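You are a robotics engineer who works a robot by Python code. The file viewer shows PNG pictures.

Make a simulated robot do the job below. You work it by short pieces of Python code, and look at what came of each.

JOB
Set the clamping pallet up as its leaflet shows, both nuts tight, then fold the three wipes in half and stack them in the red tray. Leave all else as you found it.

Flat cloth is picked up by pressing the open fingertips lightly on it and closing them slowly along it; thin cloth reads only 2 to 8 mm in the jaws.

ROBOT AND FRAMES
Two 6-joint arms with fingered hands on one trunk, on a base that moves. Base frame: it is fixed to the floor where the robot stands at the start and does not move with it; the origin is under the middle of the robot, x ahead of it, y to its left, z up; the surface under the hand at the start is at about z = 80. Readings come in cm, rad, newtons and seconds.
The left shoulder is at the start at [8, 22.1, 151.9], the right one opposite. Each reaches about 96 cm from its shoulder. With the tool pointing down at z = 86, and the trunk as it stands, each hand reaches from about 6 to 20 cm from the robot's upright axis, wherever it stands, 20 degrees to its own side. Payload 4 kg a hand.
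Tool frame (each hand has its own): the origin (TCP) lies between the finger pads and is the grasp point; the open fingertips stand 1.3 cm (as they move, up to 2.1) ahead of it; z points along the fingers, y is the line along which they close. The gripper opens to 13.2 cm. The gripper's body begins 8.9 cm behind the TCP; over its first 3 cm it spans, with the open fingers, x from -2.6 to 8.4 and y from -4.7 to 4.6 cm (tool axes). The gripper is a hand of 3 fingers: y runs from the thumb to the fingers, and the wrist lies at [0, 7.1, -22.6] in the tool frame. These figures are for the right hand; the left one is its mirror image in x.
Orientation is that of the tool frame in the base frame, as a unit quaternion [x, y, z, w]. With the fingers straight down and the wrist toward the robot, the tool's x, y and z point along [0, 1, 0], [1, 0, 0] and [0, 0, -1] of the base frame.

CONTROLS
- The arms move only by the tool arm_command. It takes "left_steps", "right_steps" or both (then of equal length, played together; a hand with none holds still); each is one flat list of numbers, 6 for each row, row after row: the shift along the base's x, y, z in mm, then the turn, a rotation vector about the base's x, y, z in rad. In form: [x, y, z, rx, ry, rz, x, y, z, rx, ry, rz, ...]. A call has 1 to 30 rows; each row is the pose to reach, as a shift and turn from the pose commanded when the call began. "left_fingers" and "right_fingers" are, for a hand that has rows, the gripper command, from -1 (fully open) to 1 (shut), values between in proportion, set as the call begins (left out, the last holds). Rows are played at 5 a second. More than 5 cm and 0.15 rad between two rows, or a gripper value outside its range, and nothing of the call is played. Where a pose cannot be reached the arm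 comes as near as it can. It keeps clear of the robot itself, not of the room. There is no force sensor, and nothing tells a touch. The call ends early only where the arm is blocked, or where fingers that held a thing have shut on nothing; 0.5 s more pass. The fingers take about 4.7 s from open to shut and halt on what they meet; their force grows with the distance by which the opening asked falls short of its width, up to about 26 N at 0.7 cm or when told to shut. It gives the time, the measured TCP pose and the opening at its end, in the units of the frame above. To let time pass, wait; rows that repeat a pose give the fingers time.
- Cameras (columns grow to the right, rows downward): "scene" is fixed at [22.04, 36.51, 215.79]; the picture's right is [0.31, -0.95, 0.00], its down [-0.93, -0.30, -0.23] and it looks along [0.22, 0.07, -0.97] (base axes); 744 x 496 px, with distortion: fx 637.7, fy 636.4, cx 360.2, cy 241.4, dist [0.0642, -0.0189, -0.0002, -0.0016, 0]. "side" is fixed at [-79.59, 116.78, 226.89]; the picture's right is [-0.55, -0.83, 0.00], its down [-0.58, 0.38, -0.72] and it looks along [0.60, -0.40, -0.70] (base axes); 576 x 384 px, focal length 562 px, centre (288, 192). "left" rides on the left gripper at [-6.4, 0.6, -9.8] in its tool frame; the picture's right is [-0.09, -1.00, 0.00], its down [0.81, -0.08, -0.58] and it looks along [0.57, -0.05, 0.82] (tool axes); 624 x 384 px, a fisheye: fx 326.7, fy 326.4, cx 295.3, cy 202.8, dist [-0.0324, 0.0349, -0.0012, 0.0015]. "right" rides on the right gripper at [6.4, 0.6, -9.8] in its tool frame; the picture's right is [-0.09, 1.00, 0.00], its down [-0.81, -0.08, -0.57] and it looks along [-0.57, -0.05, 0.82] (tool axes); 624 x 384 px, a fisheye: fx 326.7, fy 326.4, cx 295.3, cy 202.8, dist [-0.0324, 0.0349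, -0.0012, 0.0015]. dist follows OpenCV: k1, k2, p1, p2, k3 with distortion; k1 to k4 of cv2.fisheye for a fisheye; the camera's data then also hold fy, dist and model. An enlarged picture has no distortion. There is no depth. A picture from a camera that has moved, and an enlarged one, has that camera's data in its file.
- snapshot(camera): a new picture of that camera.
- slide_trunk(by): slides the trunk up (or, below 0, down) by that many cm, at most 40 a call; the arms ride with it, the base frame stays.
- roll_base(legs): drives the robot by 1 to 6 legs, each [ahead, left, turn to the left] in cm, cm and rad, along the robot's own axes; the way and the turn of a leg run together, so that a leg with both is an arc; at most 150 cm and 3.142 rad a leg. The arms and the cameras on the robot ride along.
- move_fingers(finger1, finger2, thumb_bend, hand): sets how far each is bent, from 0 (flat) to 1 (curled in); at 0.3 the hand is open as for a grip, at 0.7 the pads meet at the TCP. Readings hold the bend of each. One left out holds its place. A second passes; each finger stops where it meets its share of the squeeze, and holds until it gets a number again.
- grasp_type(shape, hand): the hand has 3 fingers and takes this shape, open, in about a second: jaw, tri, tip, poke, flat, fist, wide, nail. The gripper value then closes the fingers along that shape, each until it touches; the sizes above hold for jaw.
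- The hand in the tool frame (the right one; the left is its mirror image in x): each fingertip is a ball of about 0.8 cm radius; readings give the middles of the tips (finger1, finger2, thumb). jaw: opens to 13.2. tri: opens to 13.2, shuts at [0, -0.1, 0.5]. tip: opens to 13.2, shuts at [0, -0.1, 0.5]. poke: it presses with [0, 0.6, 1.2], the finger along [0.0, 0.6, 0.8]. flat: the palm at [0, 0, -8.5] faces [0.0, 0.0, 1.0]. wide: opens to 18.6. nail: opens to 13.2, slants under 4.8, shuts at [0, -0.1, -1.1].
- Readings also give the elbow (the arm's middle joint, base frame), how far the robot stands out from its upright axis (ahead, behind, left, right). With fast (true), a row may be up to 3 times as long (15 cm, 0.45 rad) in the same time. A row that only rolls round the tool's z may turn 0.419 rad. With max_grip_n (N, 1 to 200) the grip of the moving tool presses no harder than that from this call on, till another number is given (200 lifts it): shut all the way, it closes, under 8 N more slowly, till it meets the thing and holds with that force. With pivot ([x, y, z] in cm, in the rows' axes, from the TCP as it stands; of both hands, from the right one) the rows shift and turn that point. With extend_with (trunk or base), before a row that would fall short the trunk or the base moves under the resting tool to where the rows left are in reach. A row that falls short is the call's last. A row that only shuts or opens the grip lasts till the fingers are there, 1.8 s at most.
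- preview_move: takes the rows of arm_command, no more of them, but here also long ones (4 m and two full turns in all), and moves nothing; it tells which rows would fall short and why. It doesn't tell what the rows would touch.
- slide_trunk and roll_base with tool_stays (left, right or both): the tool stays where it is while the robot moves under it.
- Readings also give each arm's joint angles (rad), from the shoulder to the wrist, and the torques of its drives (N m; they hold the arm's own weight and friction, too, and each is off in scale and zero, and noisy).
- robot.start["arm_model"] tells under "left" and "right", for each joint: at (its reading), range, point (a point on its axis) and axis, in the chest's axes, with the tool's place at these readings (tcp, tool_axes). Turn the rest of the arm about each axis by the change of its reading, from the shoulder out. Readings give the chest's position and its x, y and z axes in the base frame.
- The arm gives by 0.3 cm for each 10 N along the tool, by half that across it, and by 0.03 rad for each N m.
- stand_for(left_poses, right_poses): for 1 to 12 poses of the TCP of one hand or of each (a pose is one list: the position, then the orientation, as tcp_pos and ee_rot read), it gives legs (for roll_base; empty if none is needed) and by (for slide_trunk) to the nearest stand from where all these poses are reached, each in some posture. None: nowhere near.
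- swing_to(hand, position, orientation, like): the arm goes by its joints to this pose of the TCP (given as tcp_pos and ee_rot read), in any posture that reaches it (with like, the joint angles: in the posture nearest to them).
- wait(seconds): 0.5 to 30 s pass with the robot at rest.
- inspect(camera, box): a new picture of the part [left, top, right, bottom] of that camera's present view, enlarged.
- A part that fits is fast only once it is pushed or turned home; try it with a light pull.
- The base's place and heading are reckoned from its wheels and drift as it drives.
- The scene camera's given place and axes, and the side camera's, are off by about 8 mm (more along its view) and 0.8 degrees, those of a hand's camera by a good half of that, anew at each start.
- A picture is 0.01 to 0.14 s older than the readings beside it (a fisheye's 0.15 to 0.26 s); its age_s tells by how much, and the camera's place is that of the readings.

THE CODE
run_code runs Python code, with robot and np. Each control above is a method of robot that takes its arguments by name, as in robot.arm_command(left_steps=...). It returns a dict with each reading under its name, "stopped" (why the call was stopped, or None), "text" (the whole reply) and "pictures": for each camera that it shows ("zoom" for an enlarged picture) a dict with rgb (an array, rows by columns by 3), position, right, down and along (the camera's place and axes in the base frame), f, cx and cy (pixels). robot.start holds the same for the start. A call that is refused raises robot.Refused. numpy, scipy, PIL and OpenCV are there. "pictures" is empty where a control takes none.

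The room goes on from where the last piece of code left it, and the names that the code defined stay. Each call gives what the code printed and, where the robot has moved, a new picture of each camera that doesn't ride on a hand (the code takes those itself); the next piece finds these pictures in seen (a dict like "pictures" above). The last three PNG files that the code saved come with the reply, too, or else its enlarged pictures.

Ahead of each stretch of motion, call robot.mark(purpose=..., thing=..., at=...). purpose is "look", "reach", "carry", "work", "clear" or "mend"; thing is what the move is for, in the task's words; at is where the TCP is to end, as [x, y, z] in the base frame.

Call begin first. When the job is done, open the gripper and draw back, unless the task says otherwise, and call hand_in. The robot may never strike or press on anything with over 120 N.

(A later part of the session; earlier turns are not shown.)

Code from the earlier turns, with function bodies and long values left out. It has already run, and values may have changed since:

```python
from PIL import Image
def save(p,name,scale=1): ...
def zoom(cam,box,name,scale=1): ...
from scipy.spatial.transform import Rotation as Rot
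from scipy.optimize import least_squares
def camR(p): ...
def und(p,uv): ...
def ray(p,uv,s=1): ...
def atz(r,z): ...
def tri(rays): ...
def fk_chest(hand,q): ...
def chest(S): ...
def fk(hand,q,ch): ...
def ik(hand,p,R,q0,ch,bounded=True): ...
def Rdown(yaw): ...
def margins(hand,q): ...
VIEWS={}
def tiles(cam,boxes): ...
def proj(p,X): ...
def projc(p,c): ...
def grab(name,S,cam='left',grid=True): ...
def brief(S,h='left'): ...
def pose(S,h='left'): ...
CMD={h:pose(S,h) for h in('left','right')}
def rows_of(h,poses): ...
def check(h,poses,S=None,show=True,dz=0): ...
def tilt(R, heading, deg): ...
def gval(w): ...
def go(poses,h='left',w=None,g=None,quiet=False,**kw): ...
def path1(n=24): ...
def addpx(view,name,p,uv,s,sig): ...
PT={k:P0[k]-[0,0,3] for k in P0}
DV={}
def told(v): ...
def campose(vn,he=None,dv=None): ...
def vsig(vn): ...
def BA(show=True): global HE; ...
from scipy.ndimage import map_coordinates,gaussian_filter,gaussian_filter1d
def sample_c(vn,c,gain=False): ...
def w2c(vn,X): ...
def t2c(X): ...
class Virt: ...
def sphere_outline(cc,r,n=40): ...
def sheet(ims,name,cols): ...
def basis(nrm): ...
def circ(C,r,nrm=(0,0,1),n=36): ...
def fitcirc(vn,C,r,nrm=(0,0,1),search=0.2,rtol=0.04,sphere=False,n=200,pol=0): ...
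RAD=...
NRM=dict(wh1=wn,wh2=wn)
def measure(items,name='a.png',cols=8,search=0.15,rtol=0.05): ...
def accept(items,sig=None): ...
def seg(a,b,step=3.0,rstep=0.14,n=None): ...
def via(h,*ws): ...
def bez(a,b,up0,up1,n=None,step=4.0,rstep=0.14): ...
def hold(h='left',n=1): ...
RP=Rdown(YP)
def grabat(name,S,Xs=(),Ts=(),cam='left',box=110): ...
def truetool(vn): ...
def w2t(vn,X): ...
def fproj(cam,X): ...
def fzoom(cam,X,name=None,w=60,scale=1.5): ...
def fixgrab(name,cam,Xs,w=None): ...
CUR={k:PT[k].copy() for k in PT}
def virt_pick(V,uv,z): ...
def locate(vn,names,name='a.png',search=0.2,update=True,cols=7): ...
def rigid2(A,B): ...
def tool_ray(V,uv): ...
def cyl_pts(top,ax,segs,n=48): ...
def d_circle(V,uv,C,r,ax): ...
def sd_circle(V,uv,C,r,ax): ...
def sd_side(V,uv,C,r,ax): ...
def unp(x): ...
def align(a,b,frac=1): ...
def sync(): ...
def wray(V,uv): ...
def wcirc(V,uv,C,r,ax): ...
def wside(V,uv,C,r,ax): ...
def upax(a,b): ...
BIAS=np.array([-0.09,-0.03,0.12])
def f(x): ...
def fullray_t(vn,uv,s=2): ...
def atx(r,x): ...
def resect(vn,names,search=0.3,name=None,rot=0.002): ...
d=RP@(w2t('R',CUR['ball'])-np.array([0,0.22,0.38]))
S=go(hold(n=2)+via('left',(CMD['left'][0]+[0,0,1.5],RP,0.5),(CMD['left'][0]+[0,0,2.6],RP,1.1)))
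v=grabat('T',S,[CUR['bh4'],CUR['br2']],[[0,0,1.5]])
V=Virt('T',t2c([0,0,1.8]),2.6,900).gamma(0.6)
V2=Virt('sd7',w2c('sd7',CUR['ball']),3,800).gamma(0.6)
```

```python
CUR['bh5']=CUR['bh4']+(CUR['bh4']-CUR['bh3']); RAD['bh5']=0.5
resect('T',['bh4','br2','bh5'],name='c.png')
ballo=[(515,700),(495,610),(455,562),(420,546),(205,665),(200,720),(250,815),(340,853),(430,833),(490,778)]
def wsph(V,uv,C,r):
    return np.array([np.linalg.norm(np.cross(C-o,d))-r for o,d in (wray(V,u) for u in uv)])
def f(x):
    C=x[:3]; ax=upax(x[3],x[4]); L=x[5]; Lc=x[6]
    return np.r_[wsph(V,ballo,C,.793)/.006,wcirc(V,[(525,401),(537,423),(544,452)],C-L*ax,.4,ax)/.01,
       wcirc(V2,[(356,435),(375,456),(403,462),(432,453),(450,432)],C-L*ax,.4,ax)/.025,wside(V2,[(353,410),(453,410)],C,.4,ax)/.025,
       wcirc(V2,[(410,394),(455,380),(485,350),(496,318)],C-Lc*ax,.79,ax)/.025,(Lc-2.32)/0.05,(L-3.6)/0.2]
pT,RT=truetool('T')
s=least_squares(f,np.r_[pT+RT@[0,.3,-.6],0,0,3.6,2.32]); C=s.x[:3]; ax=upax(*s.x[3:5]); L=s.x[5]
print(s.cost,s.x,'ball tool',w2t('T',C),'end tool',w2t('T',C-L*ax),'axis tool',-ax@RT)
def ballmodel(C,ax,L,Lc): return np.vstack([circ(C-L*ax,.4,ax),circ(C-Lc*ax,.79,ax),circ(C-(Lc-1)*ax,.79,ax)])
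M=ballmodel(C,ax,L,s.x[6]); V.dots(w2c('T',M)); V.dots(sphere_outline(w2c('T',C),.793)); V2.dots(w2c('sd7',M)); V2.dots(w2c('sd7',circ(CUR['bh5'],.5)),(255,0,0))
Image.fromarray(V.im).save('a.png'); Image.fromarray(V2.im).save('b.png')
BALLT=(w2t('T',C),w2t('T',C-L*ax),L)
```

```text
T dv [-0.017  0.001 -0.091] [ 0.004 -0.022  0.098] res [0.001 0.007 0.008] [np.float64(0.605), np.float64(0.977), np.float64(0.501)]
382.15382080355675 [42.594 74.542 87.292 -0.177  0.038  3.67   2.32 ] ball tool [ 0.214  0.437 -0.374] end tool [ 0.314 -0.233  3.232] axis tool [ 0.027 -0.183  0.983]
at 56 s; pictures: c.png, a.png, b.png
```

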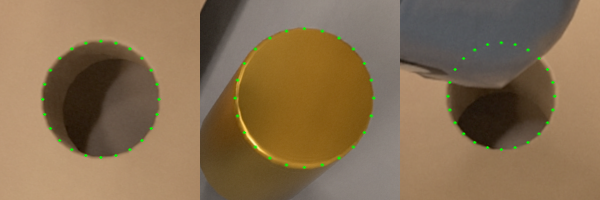

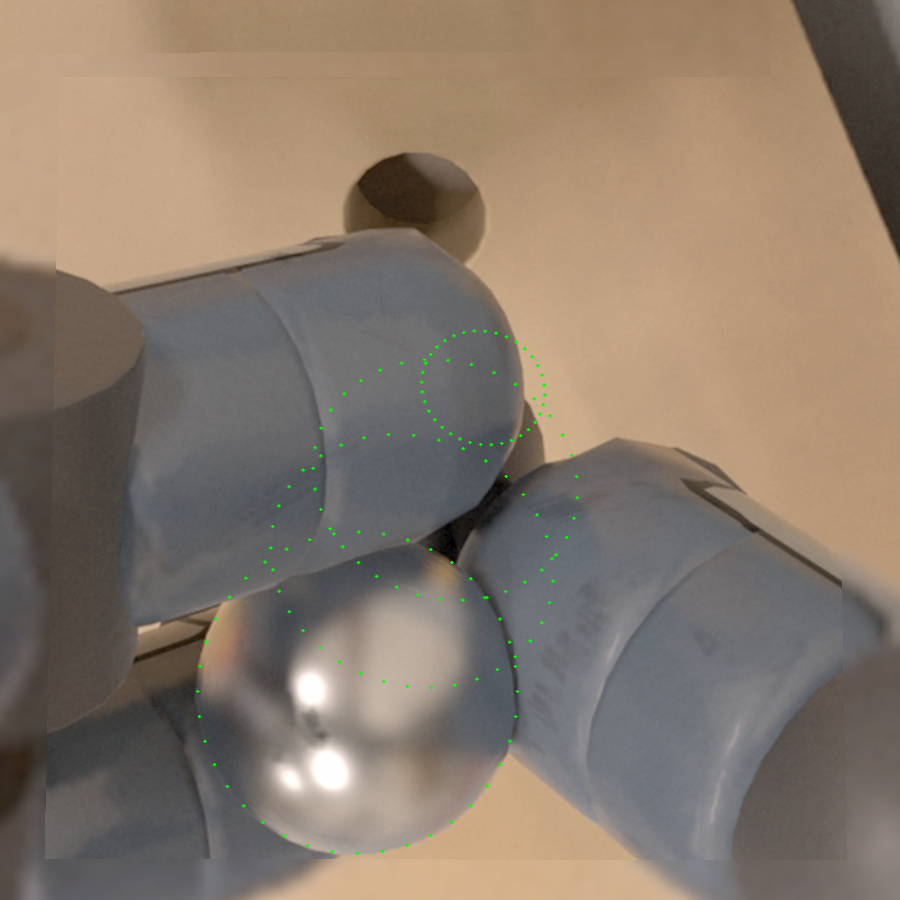

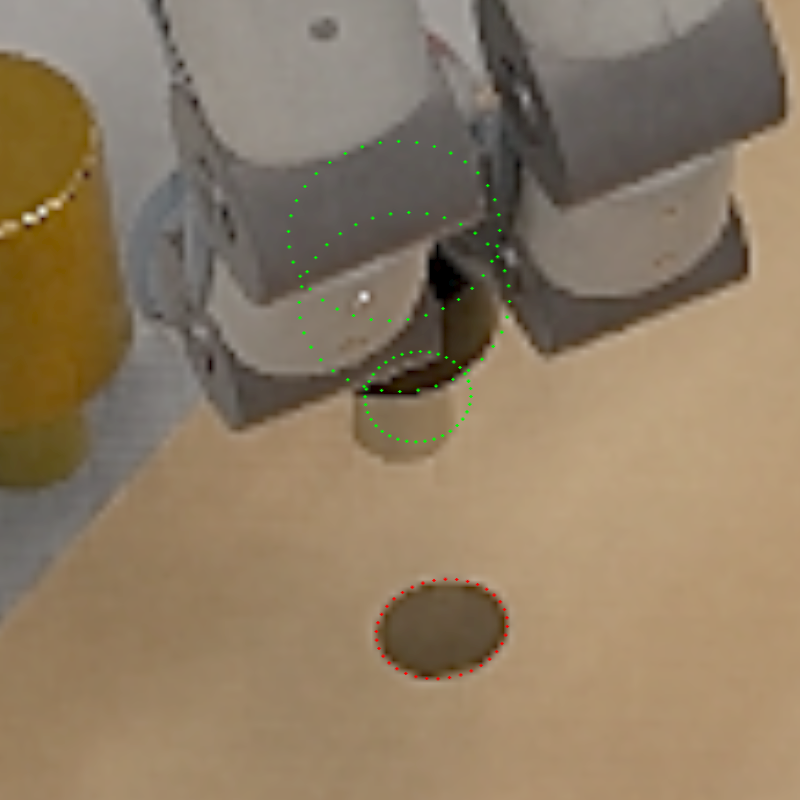

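```python
V.gamma(0.6); V2.gamma(0.6)
def f(x):
    C=x[:3]; ax=upax(x[3],x[4]); L=x[5]; Lc=x[6]
    return np.r_[wsph(V,ballo,C,.793)/.006,wcirc(V,[(525,401),(537,423),(544,452)],C-Lc*ax,.79,ax)/.01,
       wcirc(V2,[(356,435),(375,456),(403,462),(432,453),(450,432)],C-L*ax,.39,ax)/.025,wside(V2,[(353,410),(453,410)],C,.39,ax)/.025,
       wcirc(V2,[(410,394),(455,380),(485,350),(496,318)],C-Lc*ax,.79,ax)/.025,(Lc-2.32)/0.05,(L-3.6)/0.2]
s=least_squares(f,np.r_[pT+RT@[0,.3,-.6],0,0,3.6,2.32]); C=s.x[:3]; ax=upax(*s.x[3:5]); L=s.x[5]
print(s.cost,s.x,'ball tool',w2t('T',C),'end tool',w2t('T',C-L*ax),'axis tool',-ax@RT)
M=ballmodel(C,ax,L,s.x[6]); V.dots(w2c('T',M)); V.dots(sphere_outline(w2c('T',C),.793)); V2.dots(w2c('sd7',M)); V2.dots(w2c('sd7',circ(CUR['bh5'],.5)),(255,0,0))
Image.fromarray(V.im).save('a.png'); Image.fromarray(V2.im).save('b.png')
BALLT=(w2t('T',C),w2t('T',C-L*ax),L)
```

```text
25.64450471919461 [42.596 74.542 87.295 -0.104 -0.032  3.486  2.188] ball tool [ 0.214  0.436 -0.377] end tool [0.084 0.063 3.086] axis tool [-0.037 -0.107  0.994]
at 56 s; pictures: a.png, b.png
```

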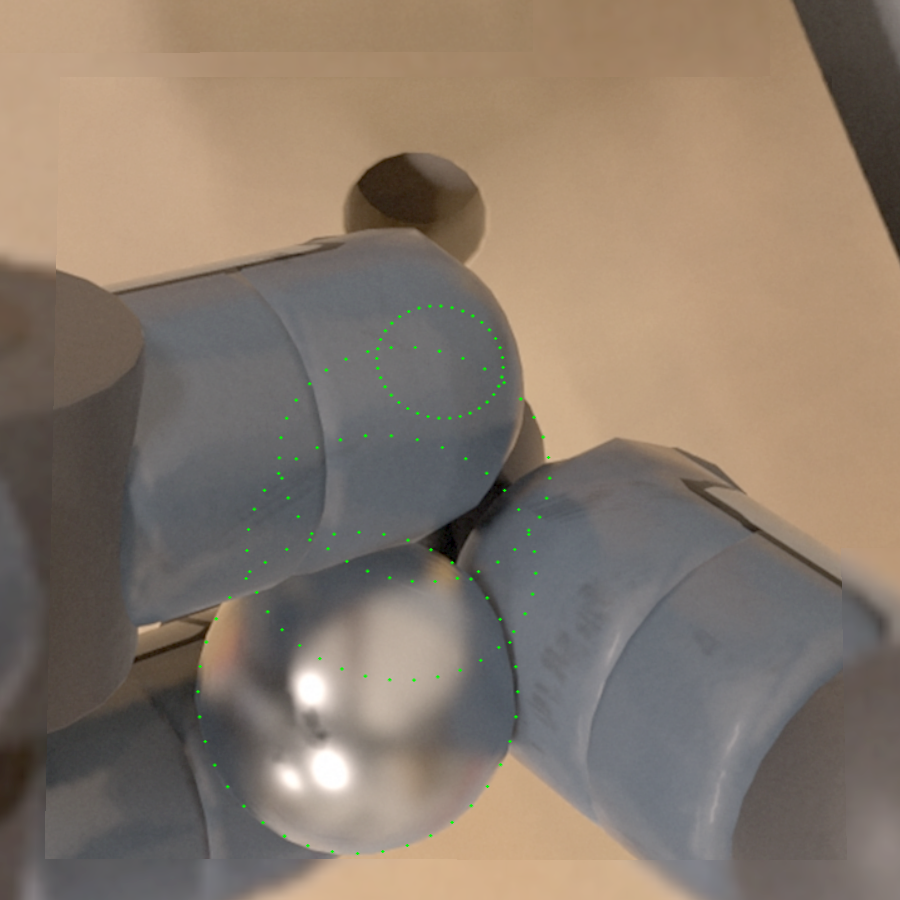

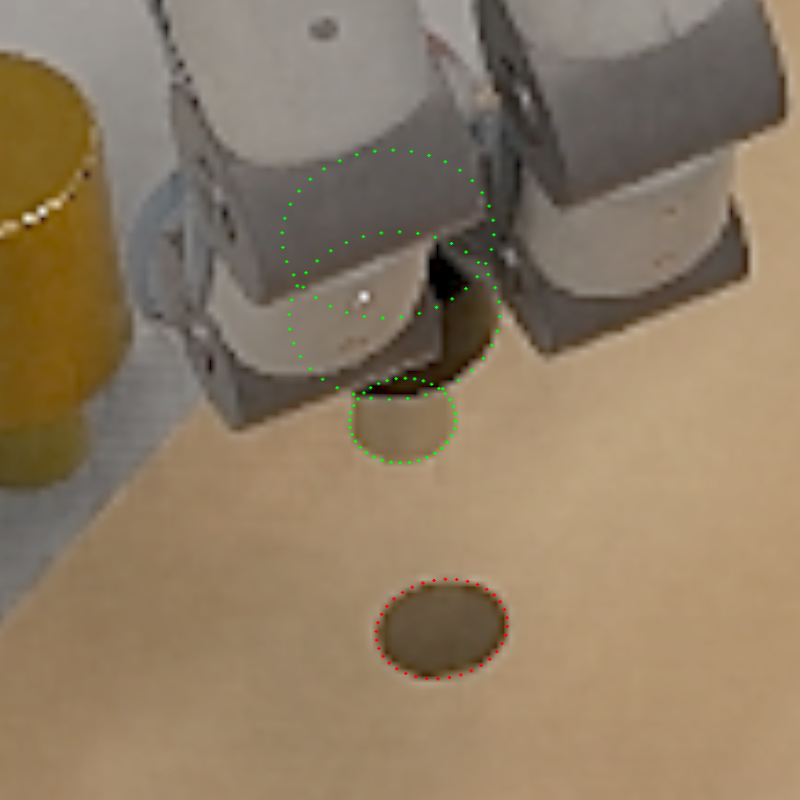

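```python
bc,be,L=BALLT; axb=(be-bc)/L
Rb_=align(RP@axb,[0,0,-1],1.0)@RP
BIASP=np.array([-0.115,-0.05,0.14])
tgt=CUR['hB']+[0,0,0.75]-Rb_@be-BIASP
ps=bez(CMD['left'],(tgt,Rb_),3.5,5.5,step=3.0)
for p,R in ps: print(p+R@be,end=' ')
S=go(ps)
v=grabat('U',S,[CUR['hB'],CUR['dL']+[0,0,2.8],CUR['dR']+[0,0,2.8],CUR['hR'],CUR['sR'],CUR['n1'],CUR['n2']],[[0,0,1]]); save(v['full'],'c.png',2)
fixgrab('sd8','side',[CUR['hB']]); fixgrab('sc8','scene',[CUR['hB']])
V=Virt('U',t2c([0,0,1.8]),2.6,900).gamma(0.6); Image.fromarray(V.im).save('a.png')
V2=Virt('sd8',w2c('sd8',CUR['hB']+[0,0,1.5]),2.5,700).gamma(0.6); V3=Virt('sc8',w2c('sc8',CUR['hB']+[0,0,1.5]),2.5,700).gamma(0.6); sheet([V2.im,V3.im],'b.png',2)
```

```text
[42.999 74.737 84.298] [42.435 74.731 84.802] [41.357 74.724 85.312] [39.715 74.716 85.786] [37.532 74.707 86.183] [34.902 74.697 86.467] [31.98  74.687 86.607] [28.955 74.677 86.583] [26.033 74.667 86.383] [23.404 74.657 86.011] [21.221 74.648 85.484] [19.578 74.64  84.833] [18.5   74.633 84.105] [17.936 74.628 83.355] [17.773 74.623 82.652] t 59.1 stop None pos [18.03 74.75 85.79] dp [-0.148 -0.046  0.082] dR [-0.003  0.005 -0.003] w 0.63 chestz 151.85
   q [0.93, -0.171, 0.0, 1.702, 0.532, -1.257, 2.059] tq [0.38, 9.61, -1.32, 7.73, 0.14, 0.03, 0.04] tips [[-1.18, 0.58, 0.43], [1.25, 1.17, 0.45], [0.0, -0.92, 0.21]]
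grab U 0.6 s
at 59 s; pictures: scene, side, c.png, a.png, b.png
```

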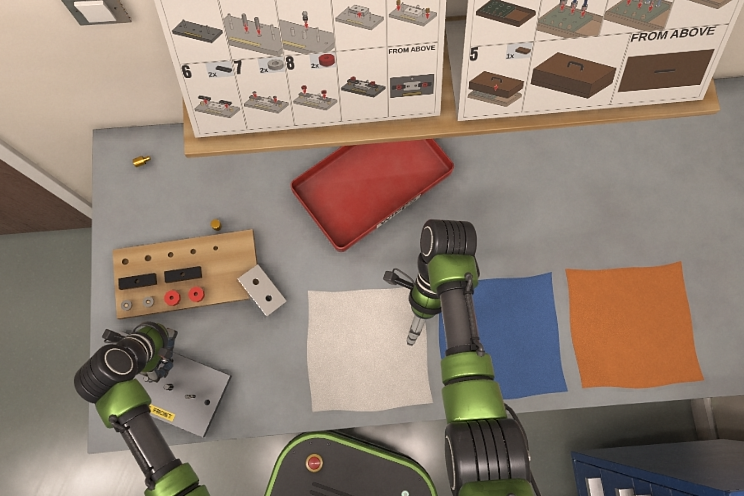

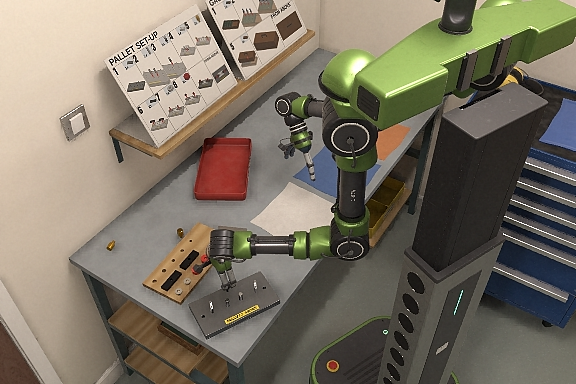

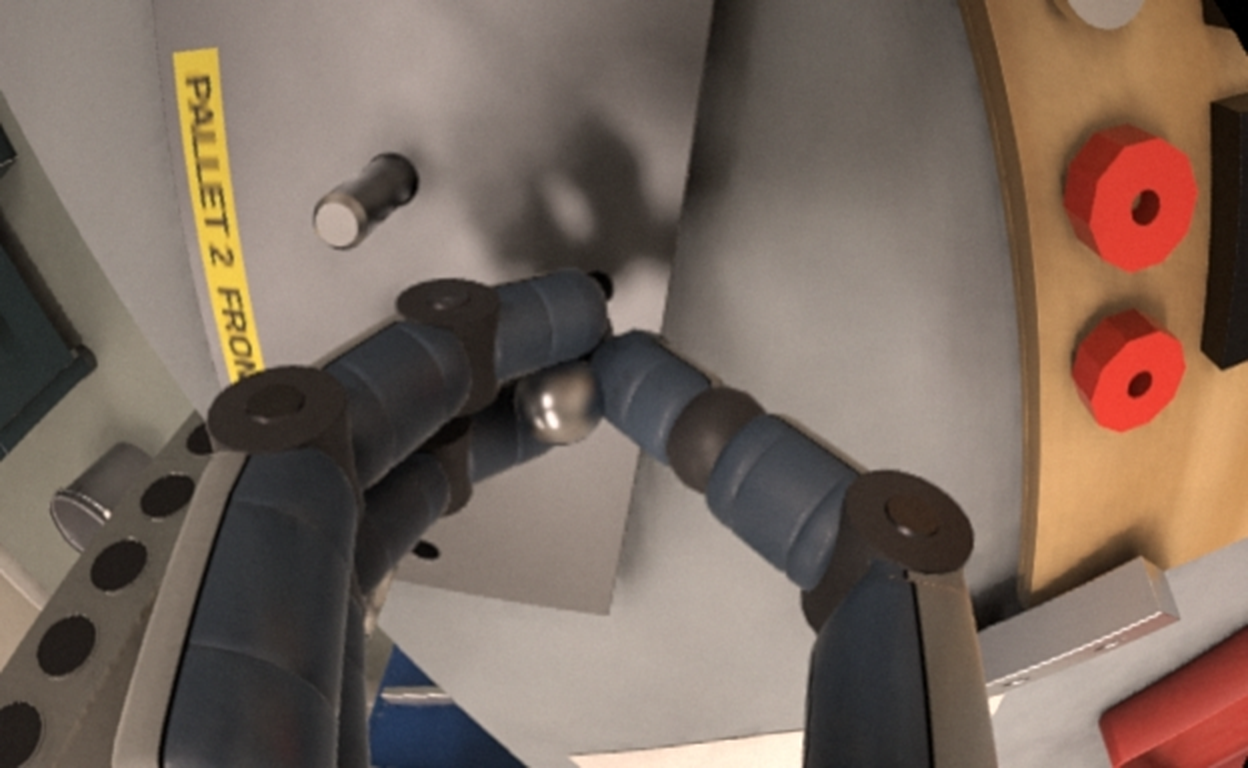

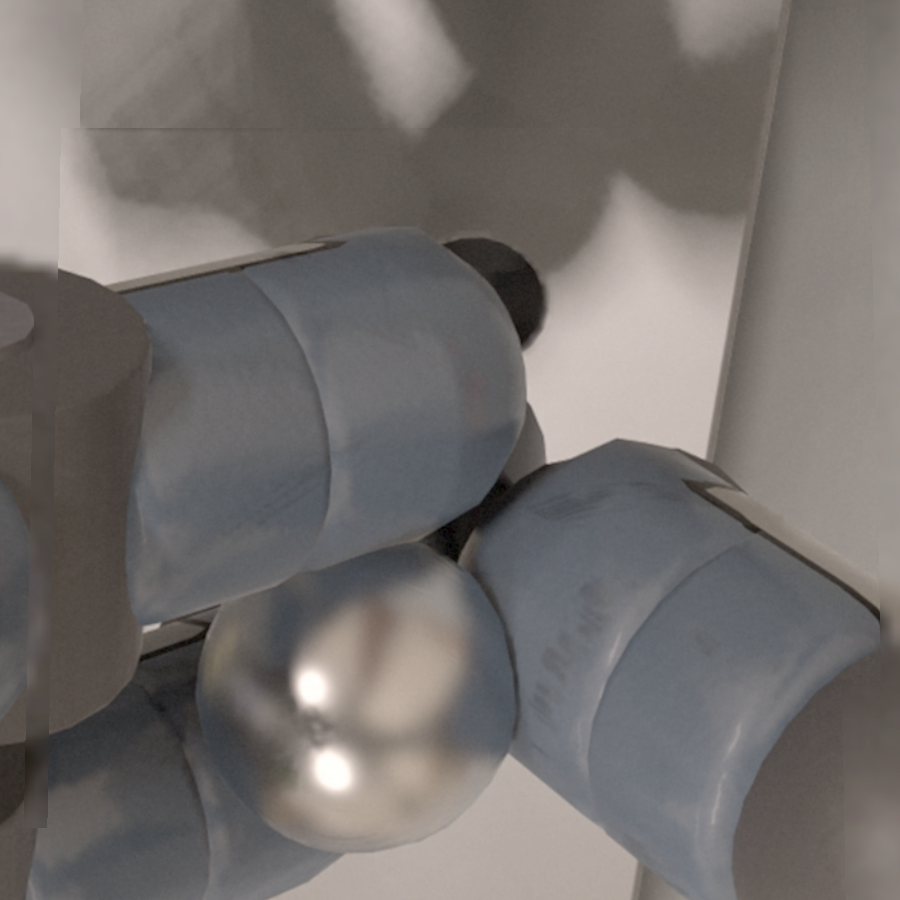

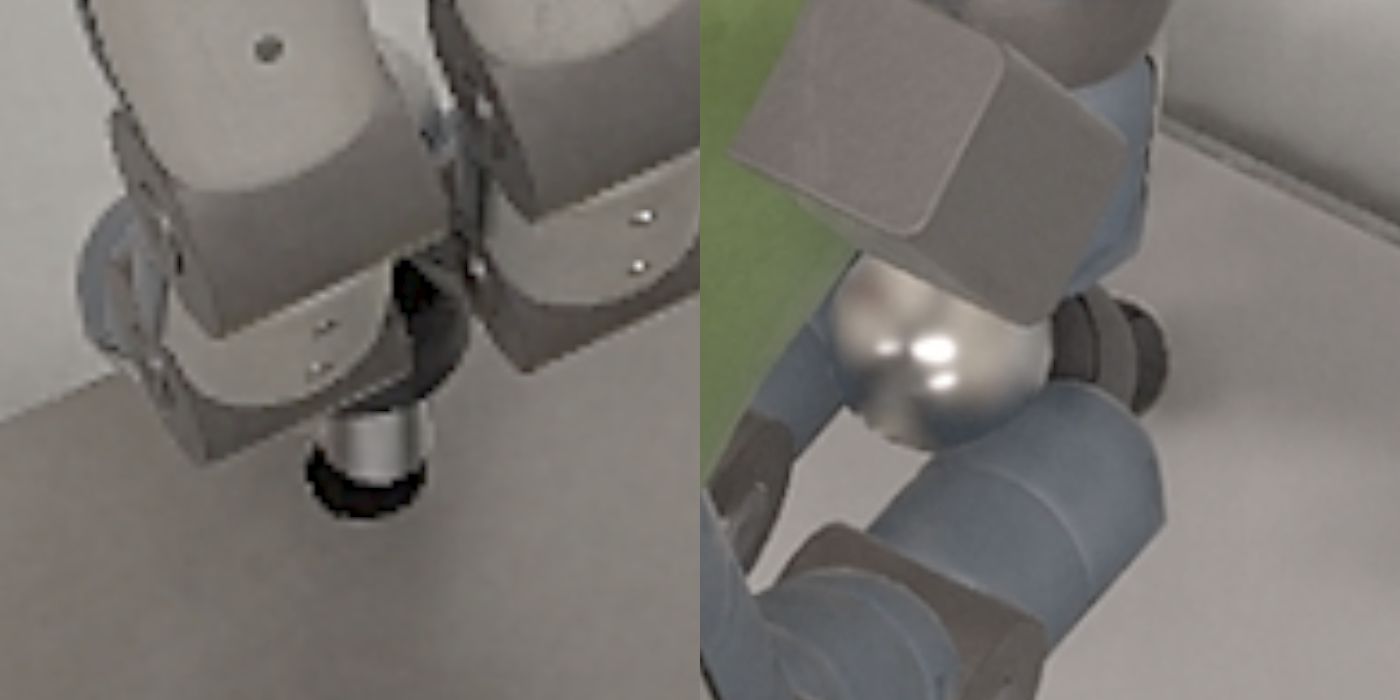

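```python
resect('U',['n1','n2','hR'],name='c.png',search=0.2)
Z=np.array([0,0,1.])
dv0=DV['U'].copy()
def f(x):
    C=x[:3]; ax=upax(x[3],x[4]); L=x[5]; Lc=x[6]; DV['U']=dv0+np.r_[x[7:10],0,0,0]
    return np.r_[wsph(V,ballo,C,.793)/.006,wcirc(V,[(527,403),(539,425),(546,454)],C-Lc*ax,.79,ax)/.01,
       wcirc(V,[(445,243),(475,237),(515,250),(540,280),(546,310),(525,347)],CUR['hB'],.46,Z)/.012,
       wcirc(V2,[(327,455),(345,478),(372,484),(400,477),(420,458)],C-L*ax,.39,ax)/.025,
       wcirc(V2,[(345,412),(400,409),(440,385),(463,345),(468,315)],C-Lc*ax,.79,ax)/.025,
       wsph(V3,[(133,315),(160,405),(230,449),(300,432),(343,378)],C,.793)/.02,wcirc(V3,[(400,286),(425,315),(437,360),(433,400)],C-Lc*ax,.79,ax)/.02,
       (Lc-2.25)/0.08,(L-3.5)/0.1,x[7:10]/0.04]
pU,RU=truetool('U')
s=least_squares(f,np.r_[pU+RU@bc,0,0,3.5,2.2,0,0,0]); f(s.x); C=s.x[:3]; ax=upax(*s.x[3:5]); L=s.x[5]
print(s.cost,s.x,'end-hole',C-L*ax-CUR['hB'],'tool',w2t('U',C),w2t('U',C-L*ax))
print(wcirc(V2,[(305,470),(320,503),(365,519),(410,502),(426,470)],CUR['hB'],.45,Z),wcirc(V3,[(425,300),(455,320),(468,360),(455,400)],CUR['hB'],.46,Z))
BF=(C,ax,L,s.x[6])
```

```text
U dv [0.047 0.041 0.104] [ 0.7   -1.853 -1.559] res [0.006 0.017 0.011] [np.float64(0.421), np.float64(0.42), np.float64(0.526)]
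32.47096499018209 [17.544 74.527 86.319  0.021 -0.004  3.66   2.319 -0.04   0.004  0.018] end-hole [-0.191 -0.031  0.617] tool [ 0.23   0.434 -0.355] [0.079 0.101 3.288]
[-0.004 -0.034 -0.042 -0.032 -0.02 ] [ 0.023  0.019 -0.001 -0.012]
at 59 s; pictures: c.png
```

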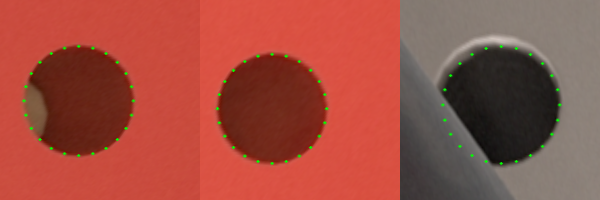

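```python
p=CMD['left'][0]; p1=p+[0.16,0.02,-0.15]; dp0=pose(S)[0]-p
S=go(via('left',(p1,Rb_,0.15),(p1-[0,0,1.87],Rb_,0.27)))
v=grabat('V',S,[CUR['hB']]); V=Virt('V',t2c([0,0,1.2]),2.6,700).gamma(0.6); a_=V.im
fixgrab('sd9','side',[CUR['hB']]); V2=Virt('sd9',w2c('sd9',CUR['hB']+[0,0,1.5]),2.5,700).gamma(0.6); sheet([a_,V2.im],'a.png',2)
```

```text
t 61.4 stop None pos [18.24 74.81 83.88] dp [-0.098 -0.006  0.192] dR [-0.     0.005 -0.003] w 0.63 chestz 151.85
   q [0.925, -0.159, 0.0, 1.634, 0.541, -1.206, 2.033] tq [1.51, 8.0, -1.3, 6.81, 0.14, 0.06, -0.06] tips [[-1.29, 0.52, 0.45], [1.2, 0.98, 0.38], [0.0, -0.92, 0.21]]
grab V 0.6 s
at 61 s; pictures: scene, side, a.png
```

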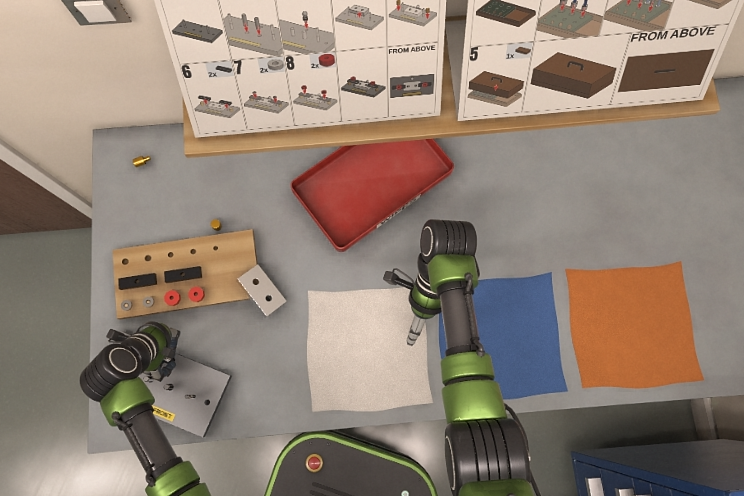

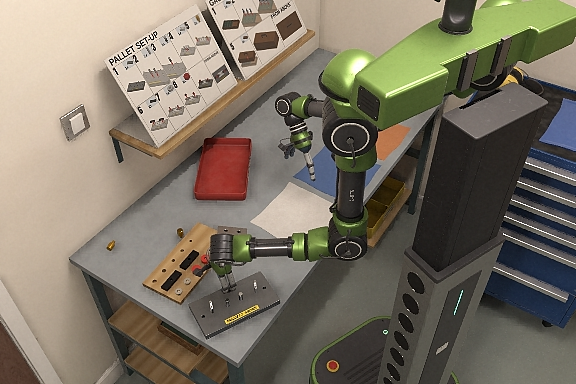

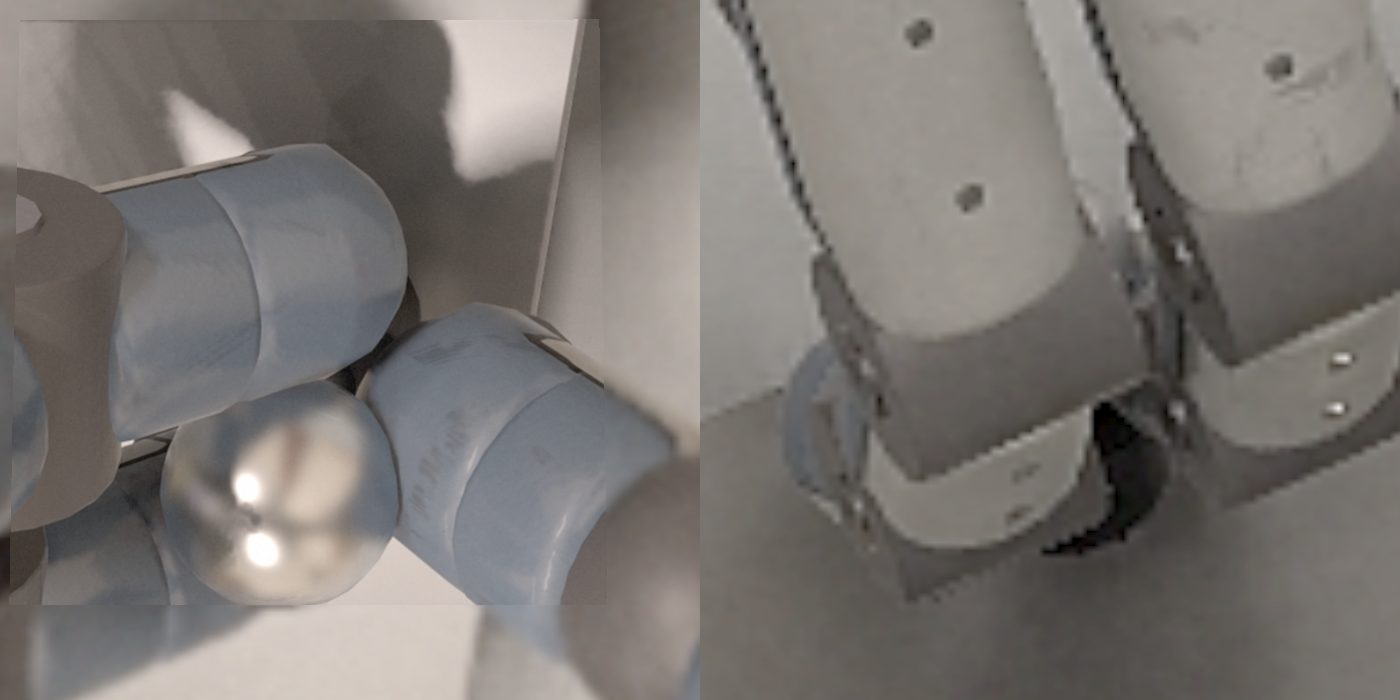

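```python
robot.mark(purpose='clear',thing='ball pin',at=list(CMD['left'][0]))
S=go(hold(),w=2.5)
v=grabat('W',S,[CUR['hB']+[0,0,1.5],CUR['dL']+[0,0,2.8]]); V=Virt('W',t2c([0,0.3,0.8]),2.6,700).gamma(0.6); Image.fromarray(V.im).save('c.png')
fixgrab('sc10','scene',[CUR['wh1']]); fixgrab('sd10','side',[CUR['wh1']])
wc=(PT['wh1']+PT['wh2'])/2
V3=Virt('sc10',w2c('sc10',wc),6.5,1000).gamma(0.9); V2=Virt('sd10',w2c('sd10',wc),6.5,1000).gamma(0.8); Image.fromarray(V3.im).save('a.png'); Image.fromarray(V2.im).save('b.png')
```

```text
t 62.5 stop None pos [18.18 74.75 83.82] dp [-0.158 -0.066  0.132] dR [-0.     0.005 -0.003] w 2.57 chestz 151.85
   q [0.927, -0.159, 0.0, 1.632, 0.541, -1.206, 2.033] tq [0.78, 8.81, -1.35, 7.71, 0.21, 0.06, 0.01] tips [[-1.2, 1.98, 0.49], [1.13, 2.0, 0.5], [0.02, -1.97, 0.32]]
grab W 0.7 s
at 63 s; pictures: scene, side, c.png, a.png, b.png
```

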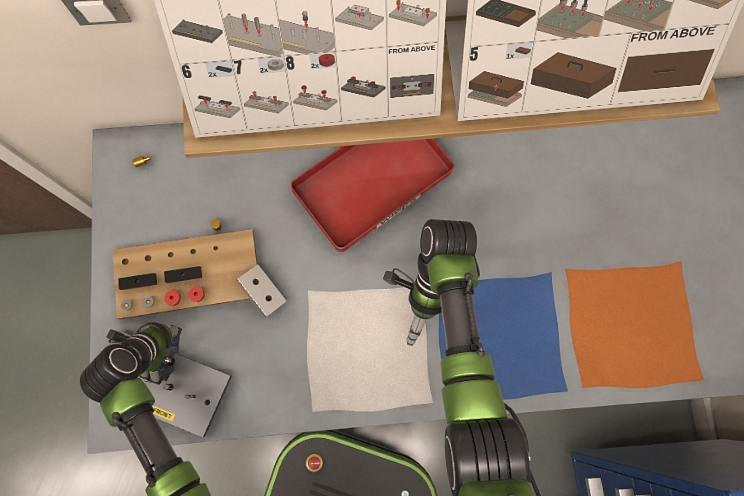

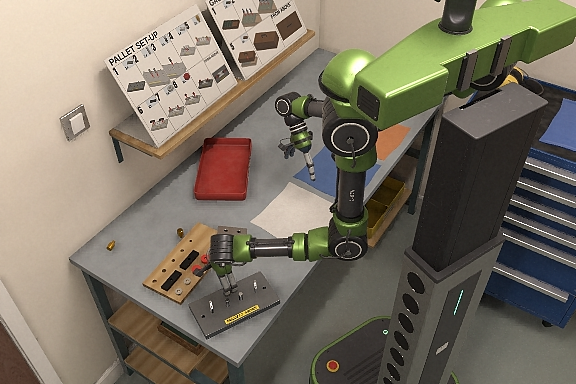

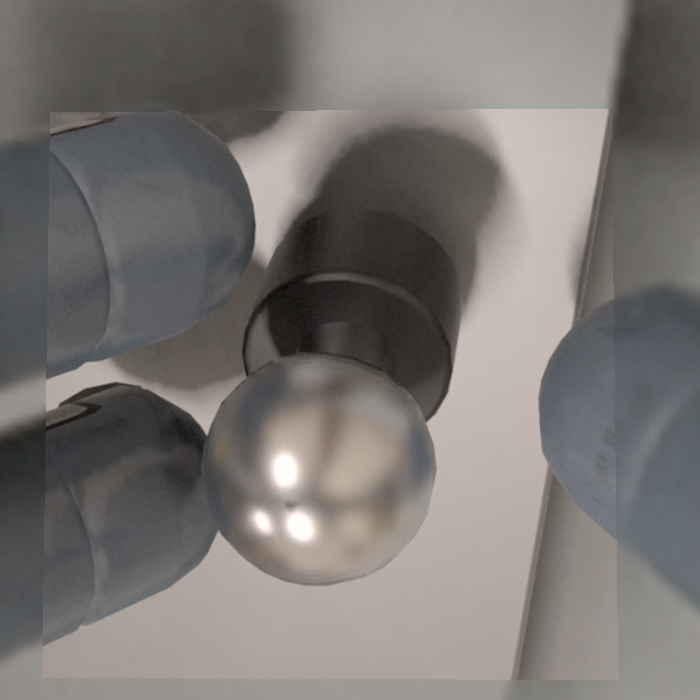

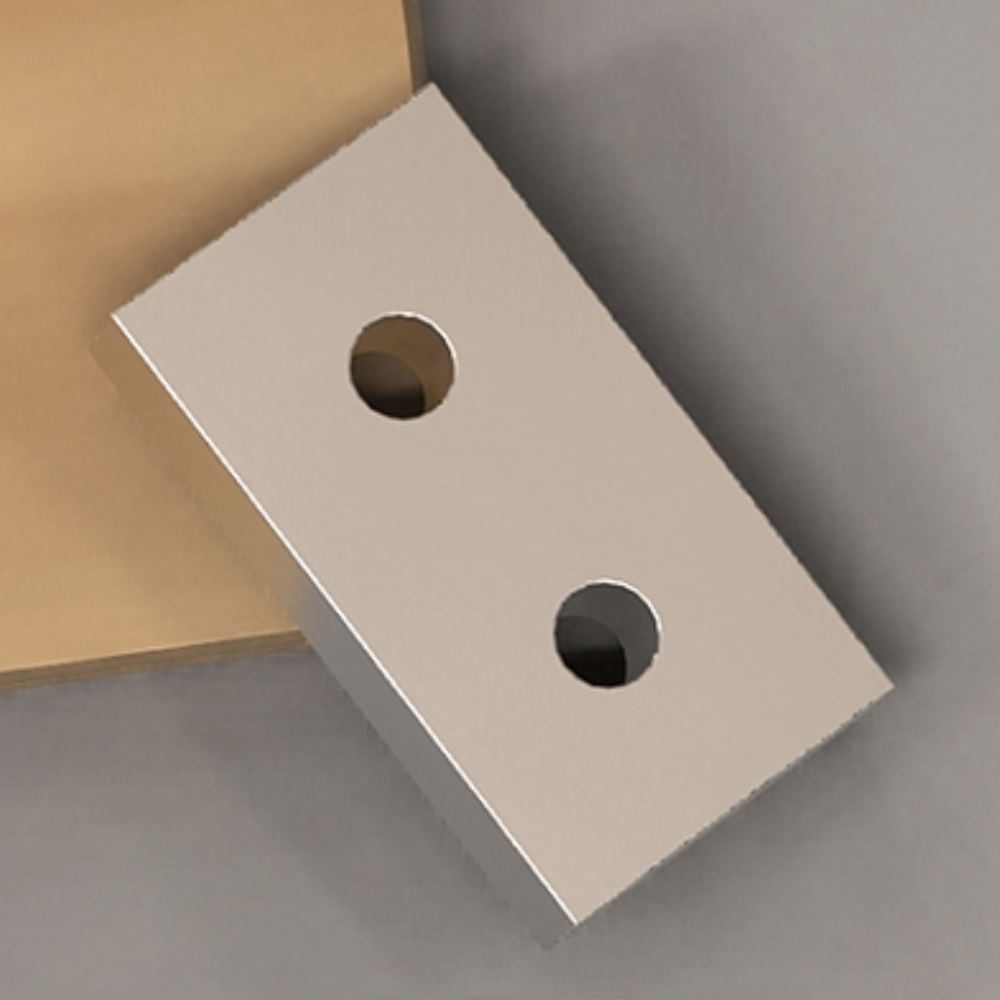

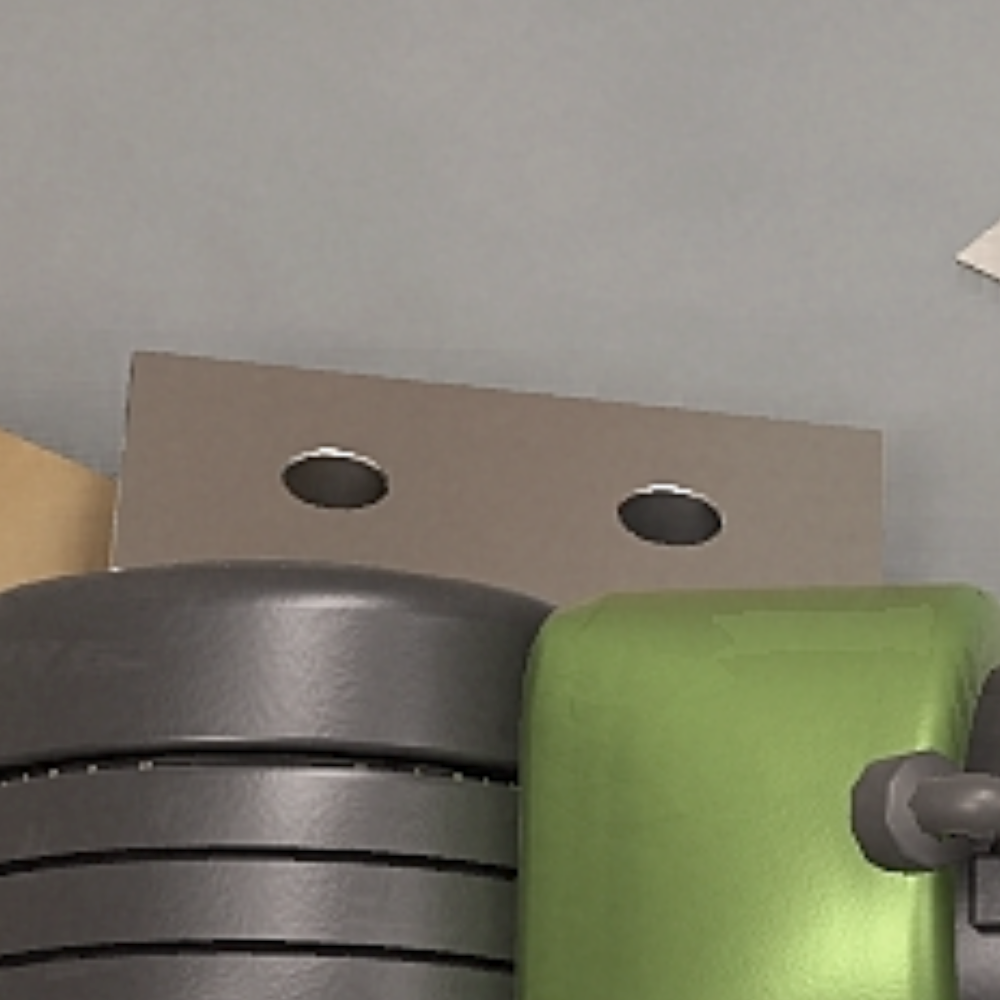

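```python
def fullray(vn,uv,s=2):
    p,R=campose(vn); d=und(VIEWS[vn]['full'],(np.array(uv,float)+0.5)/s+0.25)[0]; return p,R@(d/np.linalg.norm(d))
def wp_pts(x):
    R=Rot.from_rotvec(x[3:6]).as_matrix(); L,W,H,s=x[6:10]; c=x[:3]
    P=dict(A=(L/2,W/2,0),D=(L/2,-W/2,0),C=(-L/2,-W/2,0),B=(-L/2,W/2,0),h1=(s/2,0,0),h2=(-s/2,0,0))
    for k in 'ABCD': P[k+'b']=P[k][:2]+(-H,)
    return {k:c+R@np.array(v) for k,v in P.items()},R
obs=[(k,wray(V3,uv),0.03) for k,uv in dict(A=(111,315),D=(433,81),C=(895,686),B=(578,925),h1=(403,366),h2=(608,633)).items()]
obs+=[(k,wray(V3,uv),0.08) for k,uv in dict(Bb=(548,950),Ab=(88,343)).items()]
obs+=[(k,wray(V2,uv),0.04) for k,uv in dict(D=(133,351),C=(882,431),h1=(336,479),h2=(670,515)).items()]
obs+=[(k,fullray('R',uv),0.08) for k,uv in dict(A=(374,630),D=(546,650),Ab=(375,560),Db=(543,587)).items()]
def f(x):
    P,_=wp_pts(x); return np.concatenate([np.cross(P[k]-o,d)/s for k,(o,d),s in obs])
s=least_squares(f,np.r_[wc,0,0,0.96,10,5,2.2,4.4]); WP,WR=wp_pts(s.x); WX=s.x.copy(); print(s.cost,s.x); print(WR); print(WP)
print('tilt',np.degrees(np.arccos(WR[2,2])))
```

```text
2.3717636093344594 [37.043 61.603 83.697  0.343 -0.01   1.005  9.951  5.357  2.064  4.378]
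[[ 0.541 -0.828  0.148]
 [ 0.825  0.487 -0.287]
 [ 0.165  0.277  0.946]]
{'A': array([37.515, 67.012, 85.261]), 'D': array([41.951, 64.402, 83.775]), 'C': array([36.57 , 56.194, 82.133]), 'B': array([32.134, 58.805, 83.618]), 'h1': array([38.226, 63.409, 84.058]), 'h2': array([35.859, 59.797, 83.335]), 'Ab': array([37.209, 67.604, 83.307]), 'Bb': array([31.828, 59.396, 81.664]), 'Cb': array([36.264, 56.786, 80.179]), 'Db': array([41.644, 64.993, 81.821])}
tilt 18.829974215229782
at 63 s; pictures: none, as the robot has not moved
```

```python
yt=WR[:,1]; zt=np.array([0,0,-1.]); zt=zt-yt*(zt@yt); zt/=np.linalg.norm(zt); Rw=np.c_[np.cross(yt,zt),yt,zt]
tgt=WX[:3]+2.0*WR[:,0]-0.38*WR[:,2]+0.05*yt-BIAS
p=CMD['left'][0]
ps=[(p+[0.05,0,1.3],Rb_),(p+[0.1,0,2.9],Rb_)]
ps+=bez(ps[-1],(tgt-3.2*zt,Rw),3,-3*zt,step=3.2); ps+=seg(ps[-1],(tgt,Rw),0.8)
print(len(ps),robot.preview_move(left_steps=rows_of('left',ps))['text'])
robot.mark(purpose='reach',thing='workpiece',at=list(tgt))
S=go(ps,w=7.6)
v=grabat('X',S,[WP['h1'],WP['h2'],WP['A'],WP['D'],WP['B'],WP['C']]); save(v['full'],'a.png',2)
CUR['wh1']=WP['h1'];CUR['wh2']=WP['h2']; NRM['wh1']=NRM['wh2']=WR[:,2]
o=locate('X',['wh1','wh2'],'b.png',update=False,search=0.35); print([w2t('X',a) for a in o.values()])
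```

```text
20 every row is in reach
left fingertips at the last pose, as now bent (base frame): [[36.8, 65.4, 83.8], [35.6, 63.4, 83.8], [39.6, 62.4, 82.7]]
t 66.9 stop None pos [38.02 63.38 83.71] dp [-0.096 -0.036  0.149] dR [-0.005  0.003 -0.   ] w 7.52 chestz 151.86
   q [0.295, 0.201, 0.0, 1.234, 0.335, -1.168, 2.224] tq [0.77, 18.05, -1.32, 7.34, 0.11, 0.1, -0.04] tips [[-1.2, 4.59, 0.44], [1.19, 4.56, 0.59], [-0.02, -4.7, 0.42]]
grab X 0.8 s
X wh1 [38.344 63.54  84.079] r 0.679 moved [0.118 0.131 0.021]
X wh2 [36.03  60.044 83.383] r 0.656 moved [0.172 0.246 0.048]
[array([-0.39 , -0.136, -0.42 ]), array([ 3.792, -0.121,  0.333])]
at 67 s; pictures: scene, side, a.png, b.png
```

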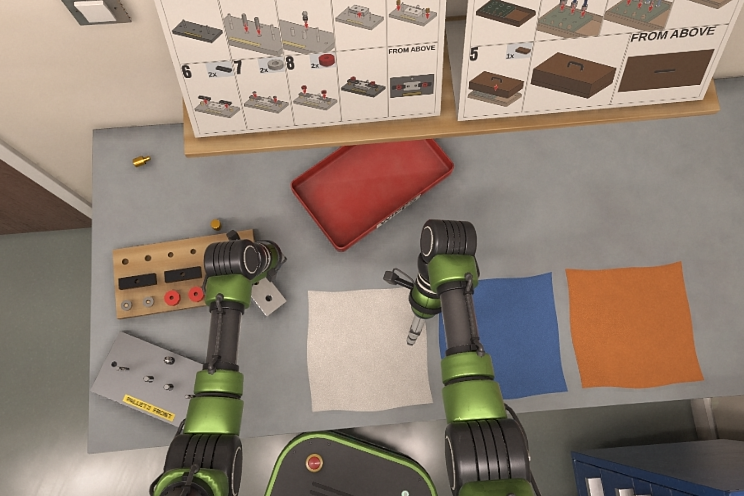

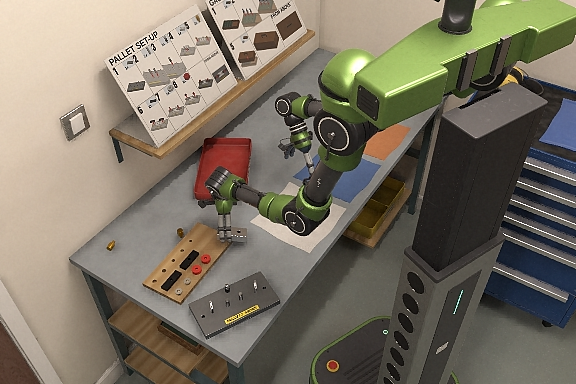

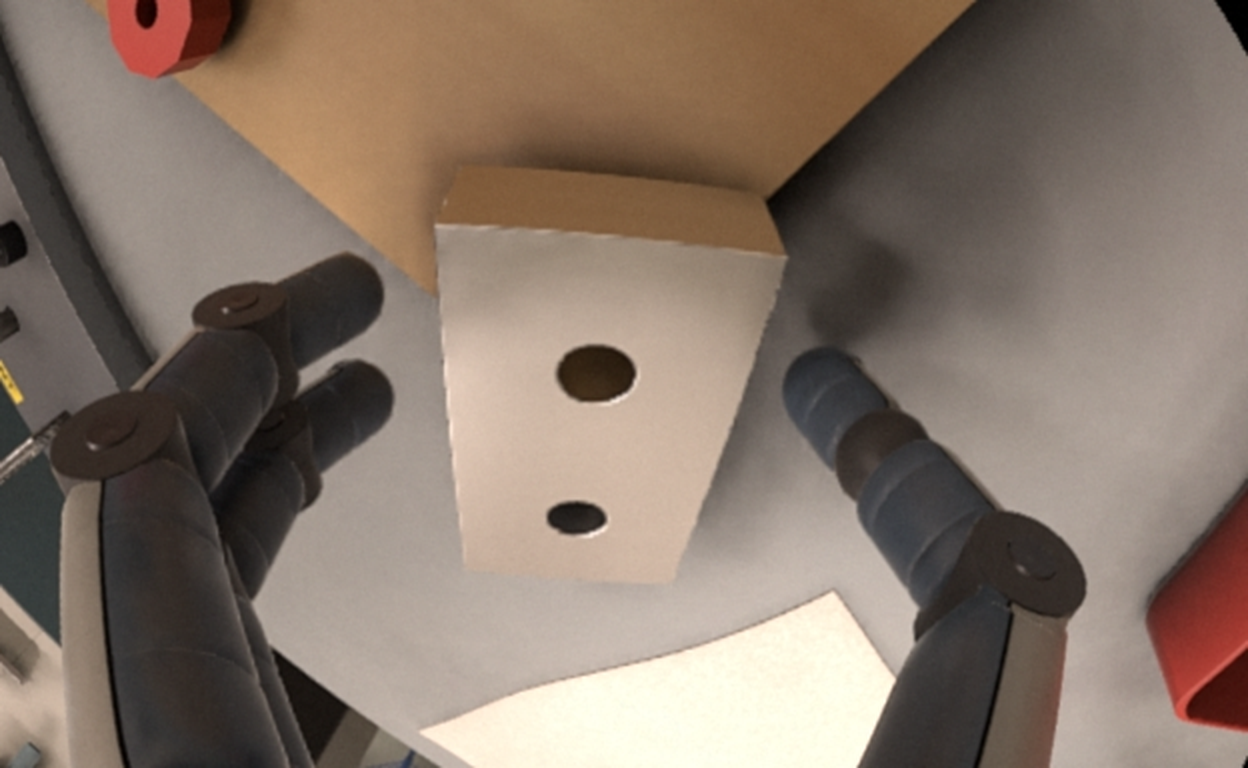

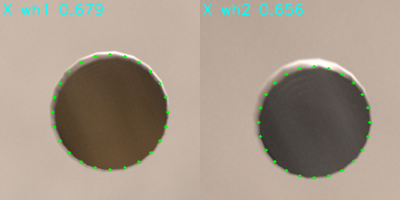

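```python
def edgefit(V,model,x0,prior=None,searches=(25,12,6,4),sig=1.2,draw=True,minG=0.03):
    """model(x)->list of polylines (camera-frame points); fits them to the edges of V"""
    L=np.sqrt(V.raw.astype(np.float32)+4); Ls=np.stack([gaussian_filter(L[...,k],sig) for k in range(3)],2); x=np.array(x0,float)
    for sr in searches:
        cur=[V.px(c) for c in model(x)]; P=np.vstack(cur); T=np.vstack([np.gradient(c,axis=0) for c in cur]); N=np.c_[-T[:,1],T[:,0]]; N/=np.linalg.norm(N,axis=1)[:,None]
        t=np.arange(-sr,sr+0.01,0.5); Q=P[:,None]+t[None,:,None]*N[:,None]
        pr=np.stack([map_coordinates(Ls[...,k],[Q[...,1],Q[...,0]],order=1,mode='nearest') for k in range(3)],-1)
        g=np.linalg.norm(np.gradient(pr,0.5,axis=1),axis=-1); i=(g*np.exp(-0.5*(t/sr)**2)).argmax(1); gm=g[np.arange(len(P)),i]
        ok=(gm>minG)&(i>0)&(i<len(t)-1)&(P>3).all(1)&(P<V.n-3).all(1); E=P+t[i][:,None]*N
        def f(y):
            r=((np.vstack([V.px(c) for c in model(y)])-E)*N).sum(1)[ok]/1.5
            r=r/(1+(r/2)**2)**0.4
            return np.r_[r,prior(y) if prior else []]
        x=least_squares(f,x,x_scale='jac').x
    r=((np.vstack([V.px(c) for c in model(x)])-E)*N).sum(1)[ok]; print('edges',ok.sum(),'/',len(ok),'median px',round(float(np.median(abs(r))),2))
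    if draw: V.dots(np.vstack(model(x)))
    return x
def line(a,b,n=20,t0=0.04,t1=0.96): return np.array(a)+np.linspace(t0,t1,n)[:,None]*(np.array(b)-np.array(a))
def wpmodel(x):
    P,R=wp_pts(np.r_[x[:6],WX[6:10]]); n=R[:,2]
    return [t2c(c) for c in (line(P['A'],P['D']),line(P['A'],P['B'],30),line(P['D'],P['C'],30),line(P['B'],P['C']),line(P['Ab'],P['Db']),circ(P['h1'],.69,n,24),circ(P['h2'],.69,n,24))]
pX,RX=truetool('X'); x0=np.r_[w2t('X',WX[:3]),Rot.from_matrix(RX.T@WR).as_rotvec()]
V=Virt('X',t2c([0.5,0,0]),5,1000).gamma(0.9); x=edgefit(V,wpmodel,x0); Image.fromarray(V.im).save('a.png')
P,R=wp_pts(np.r_[x,WX[6:10]]); print(x0[:3],x[:3],R,P['h1'],P['h2']); WT=x.copy()
```

```text
edges 168 / 168 median px 0.92
[ 1.937 -0.11  -0.001] [ 1.879 -0.147  0.192] [[-0.984 -0.004  0.176]
 [-0.003  1.     0.001]
 [-0.176  0.001 -0.984]] [-0.276 -0.154 -0.194] [ 4.034 -0.139  0.577]
at 67 s; pictures: a.png
```

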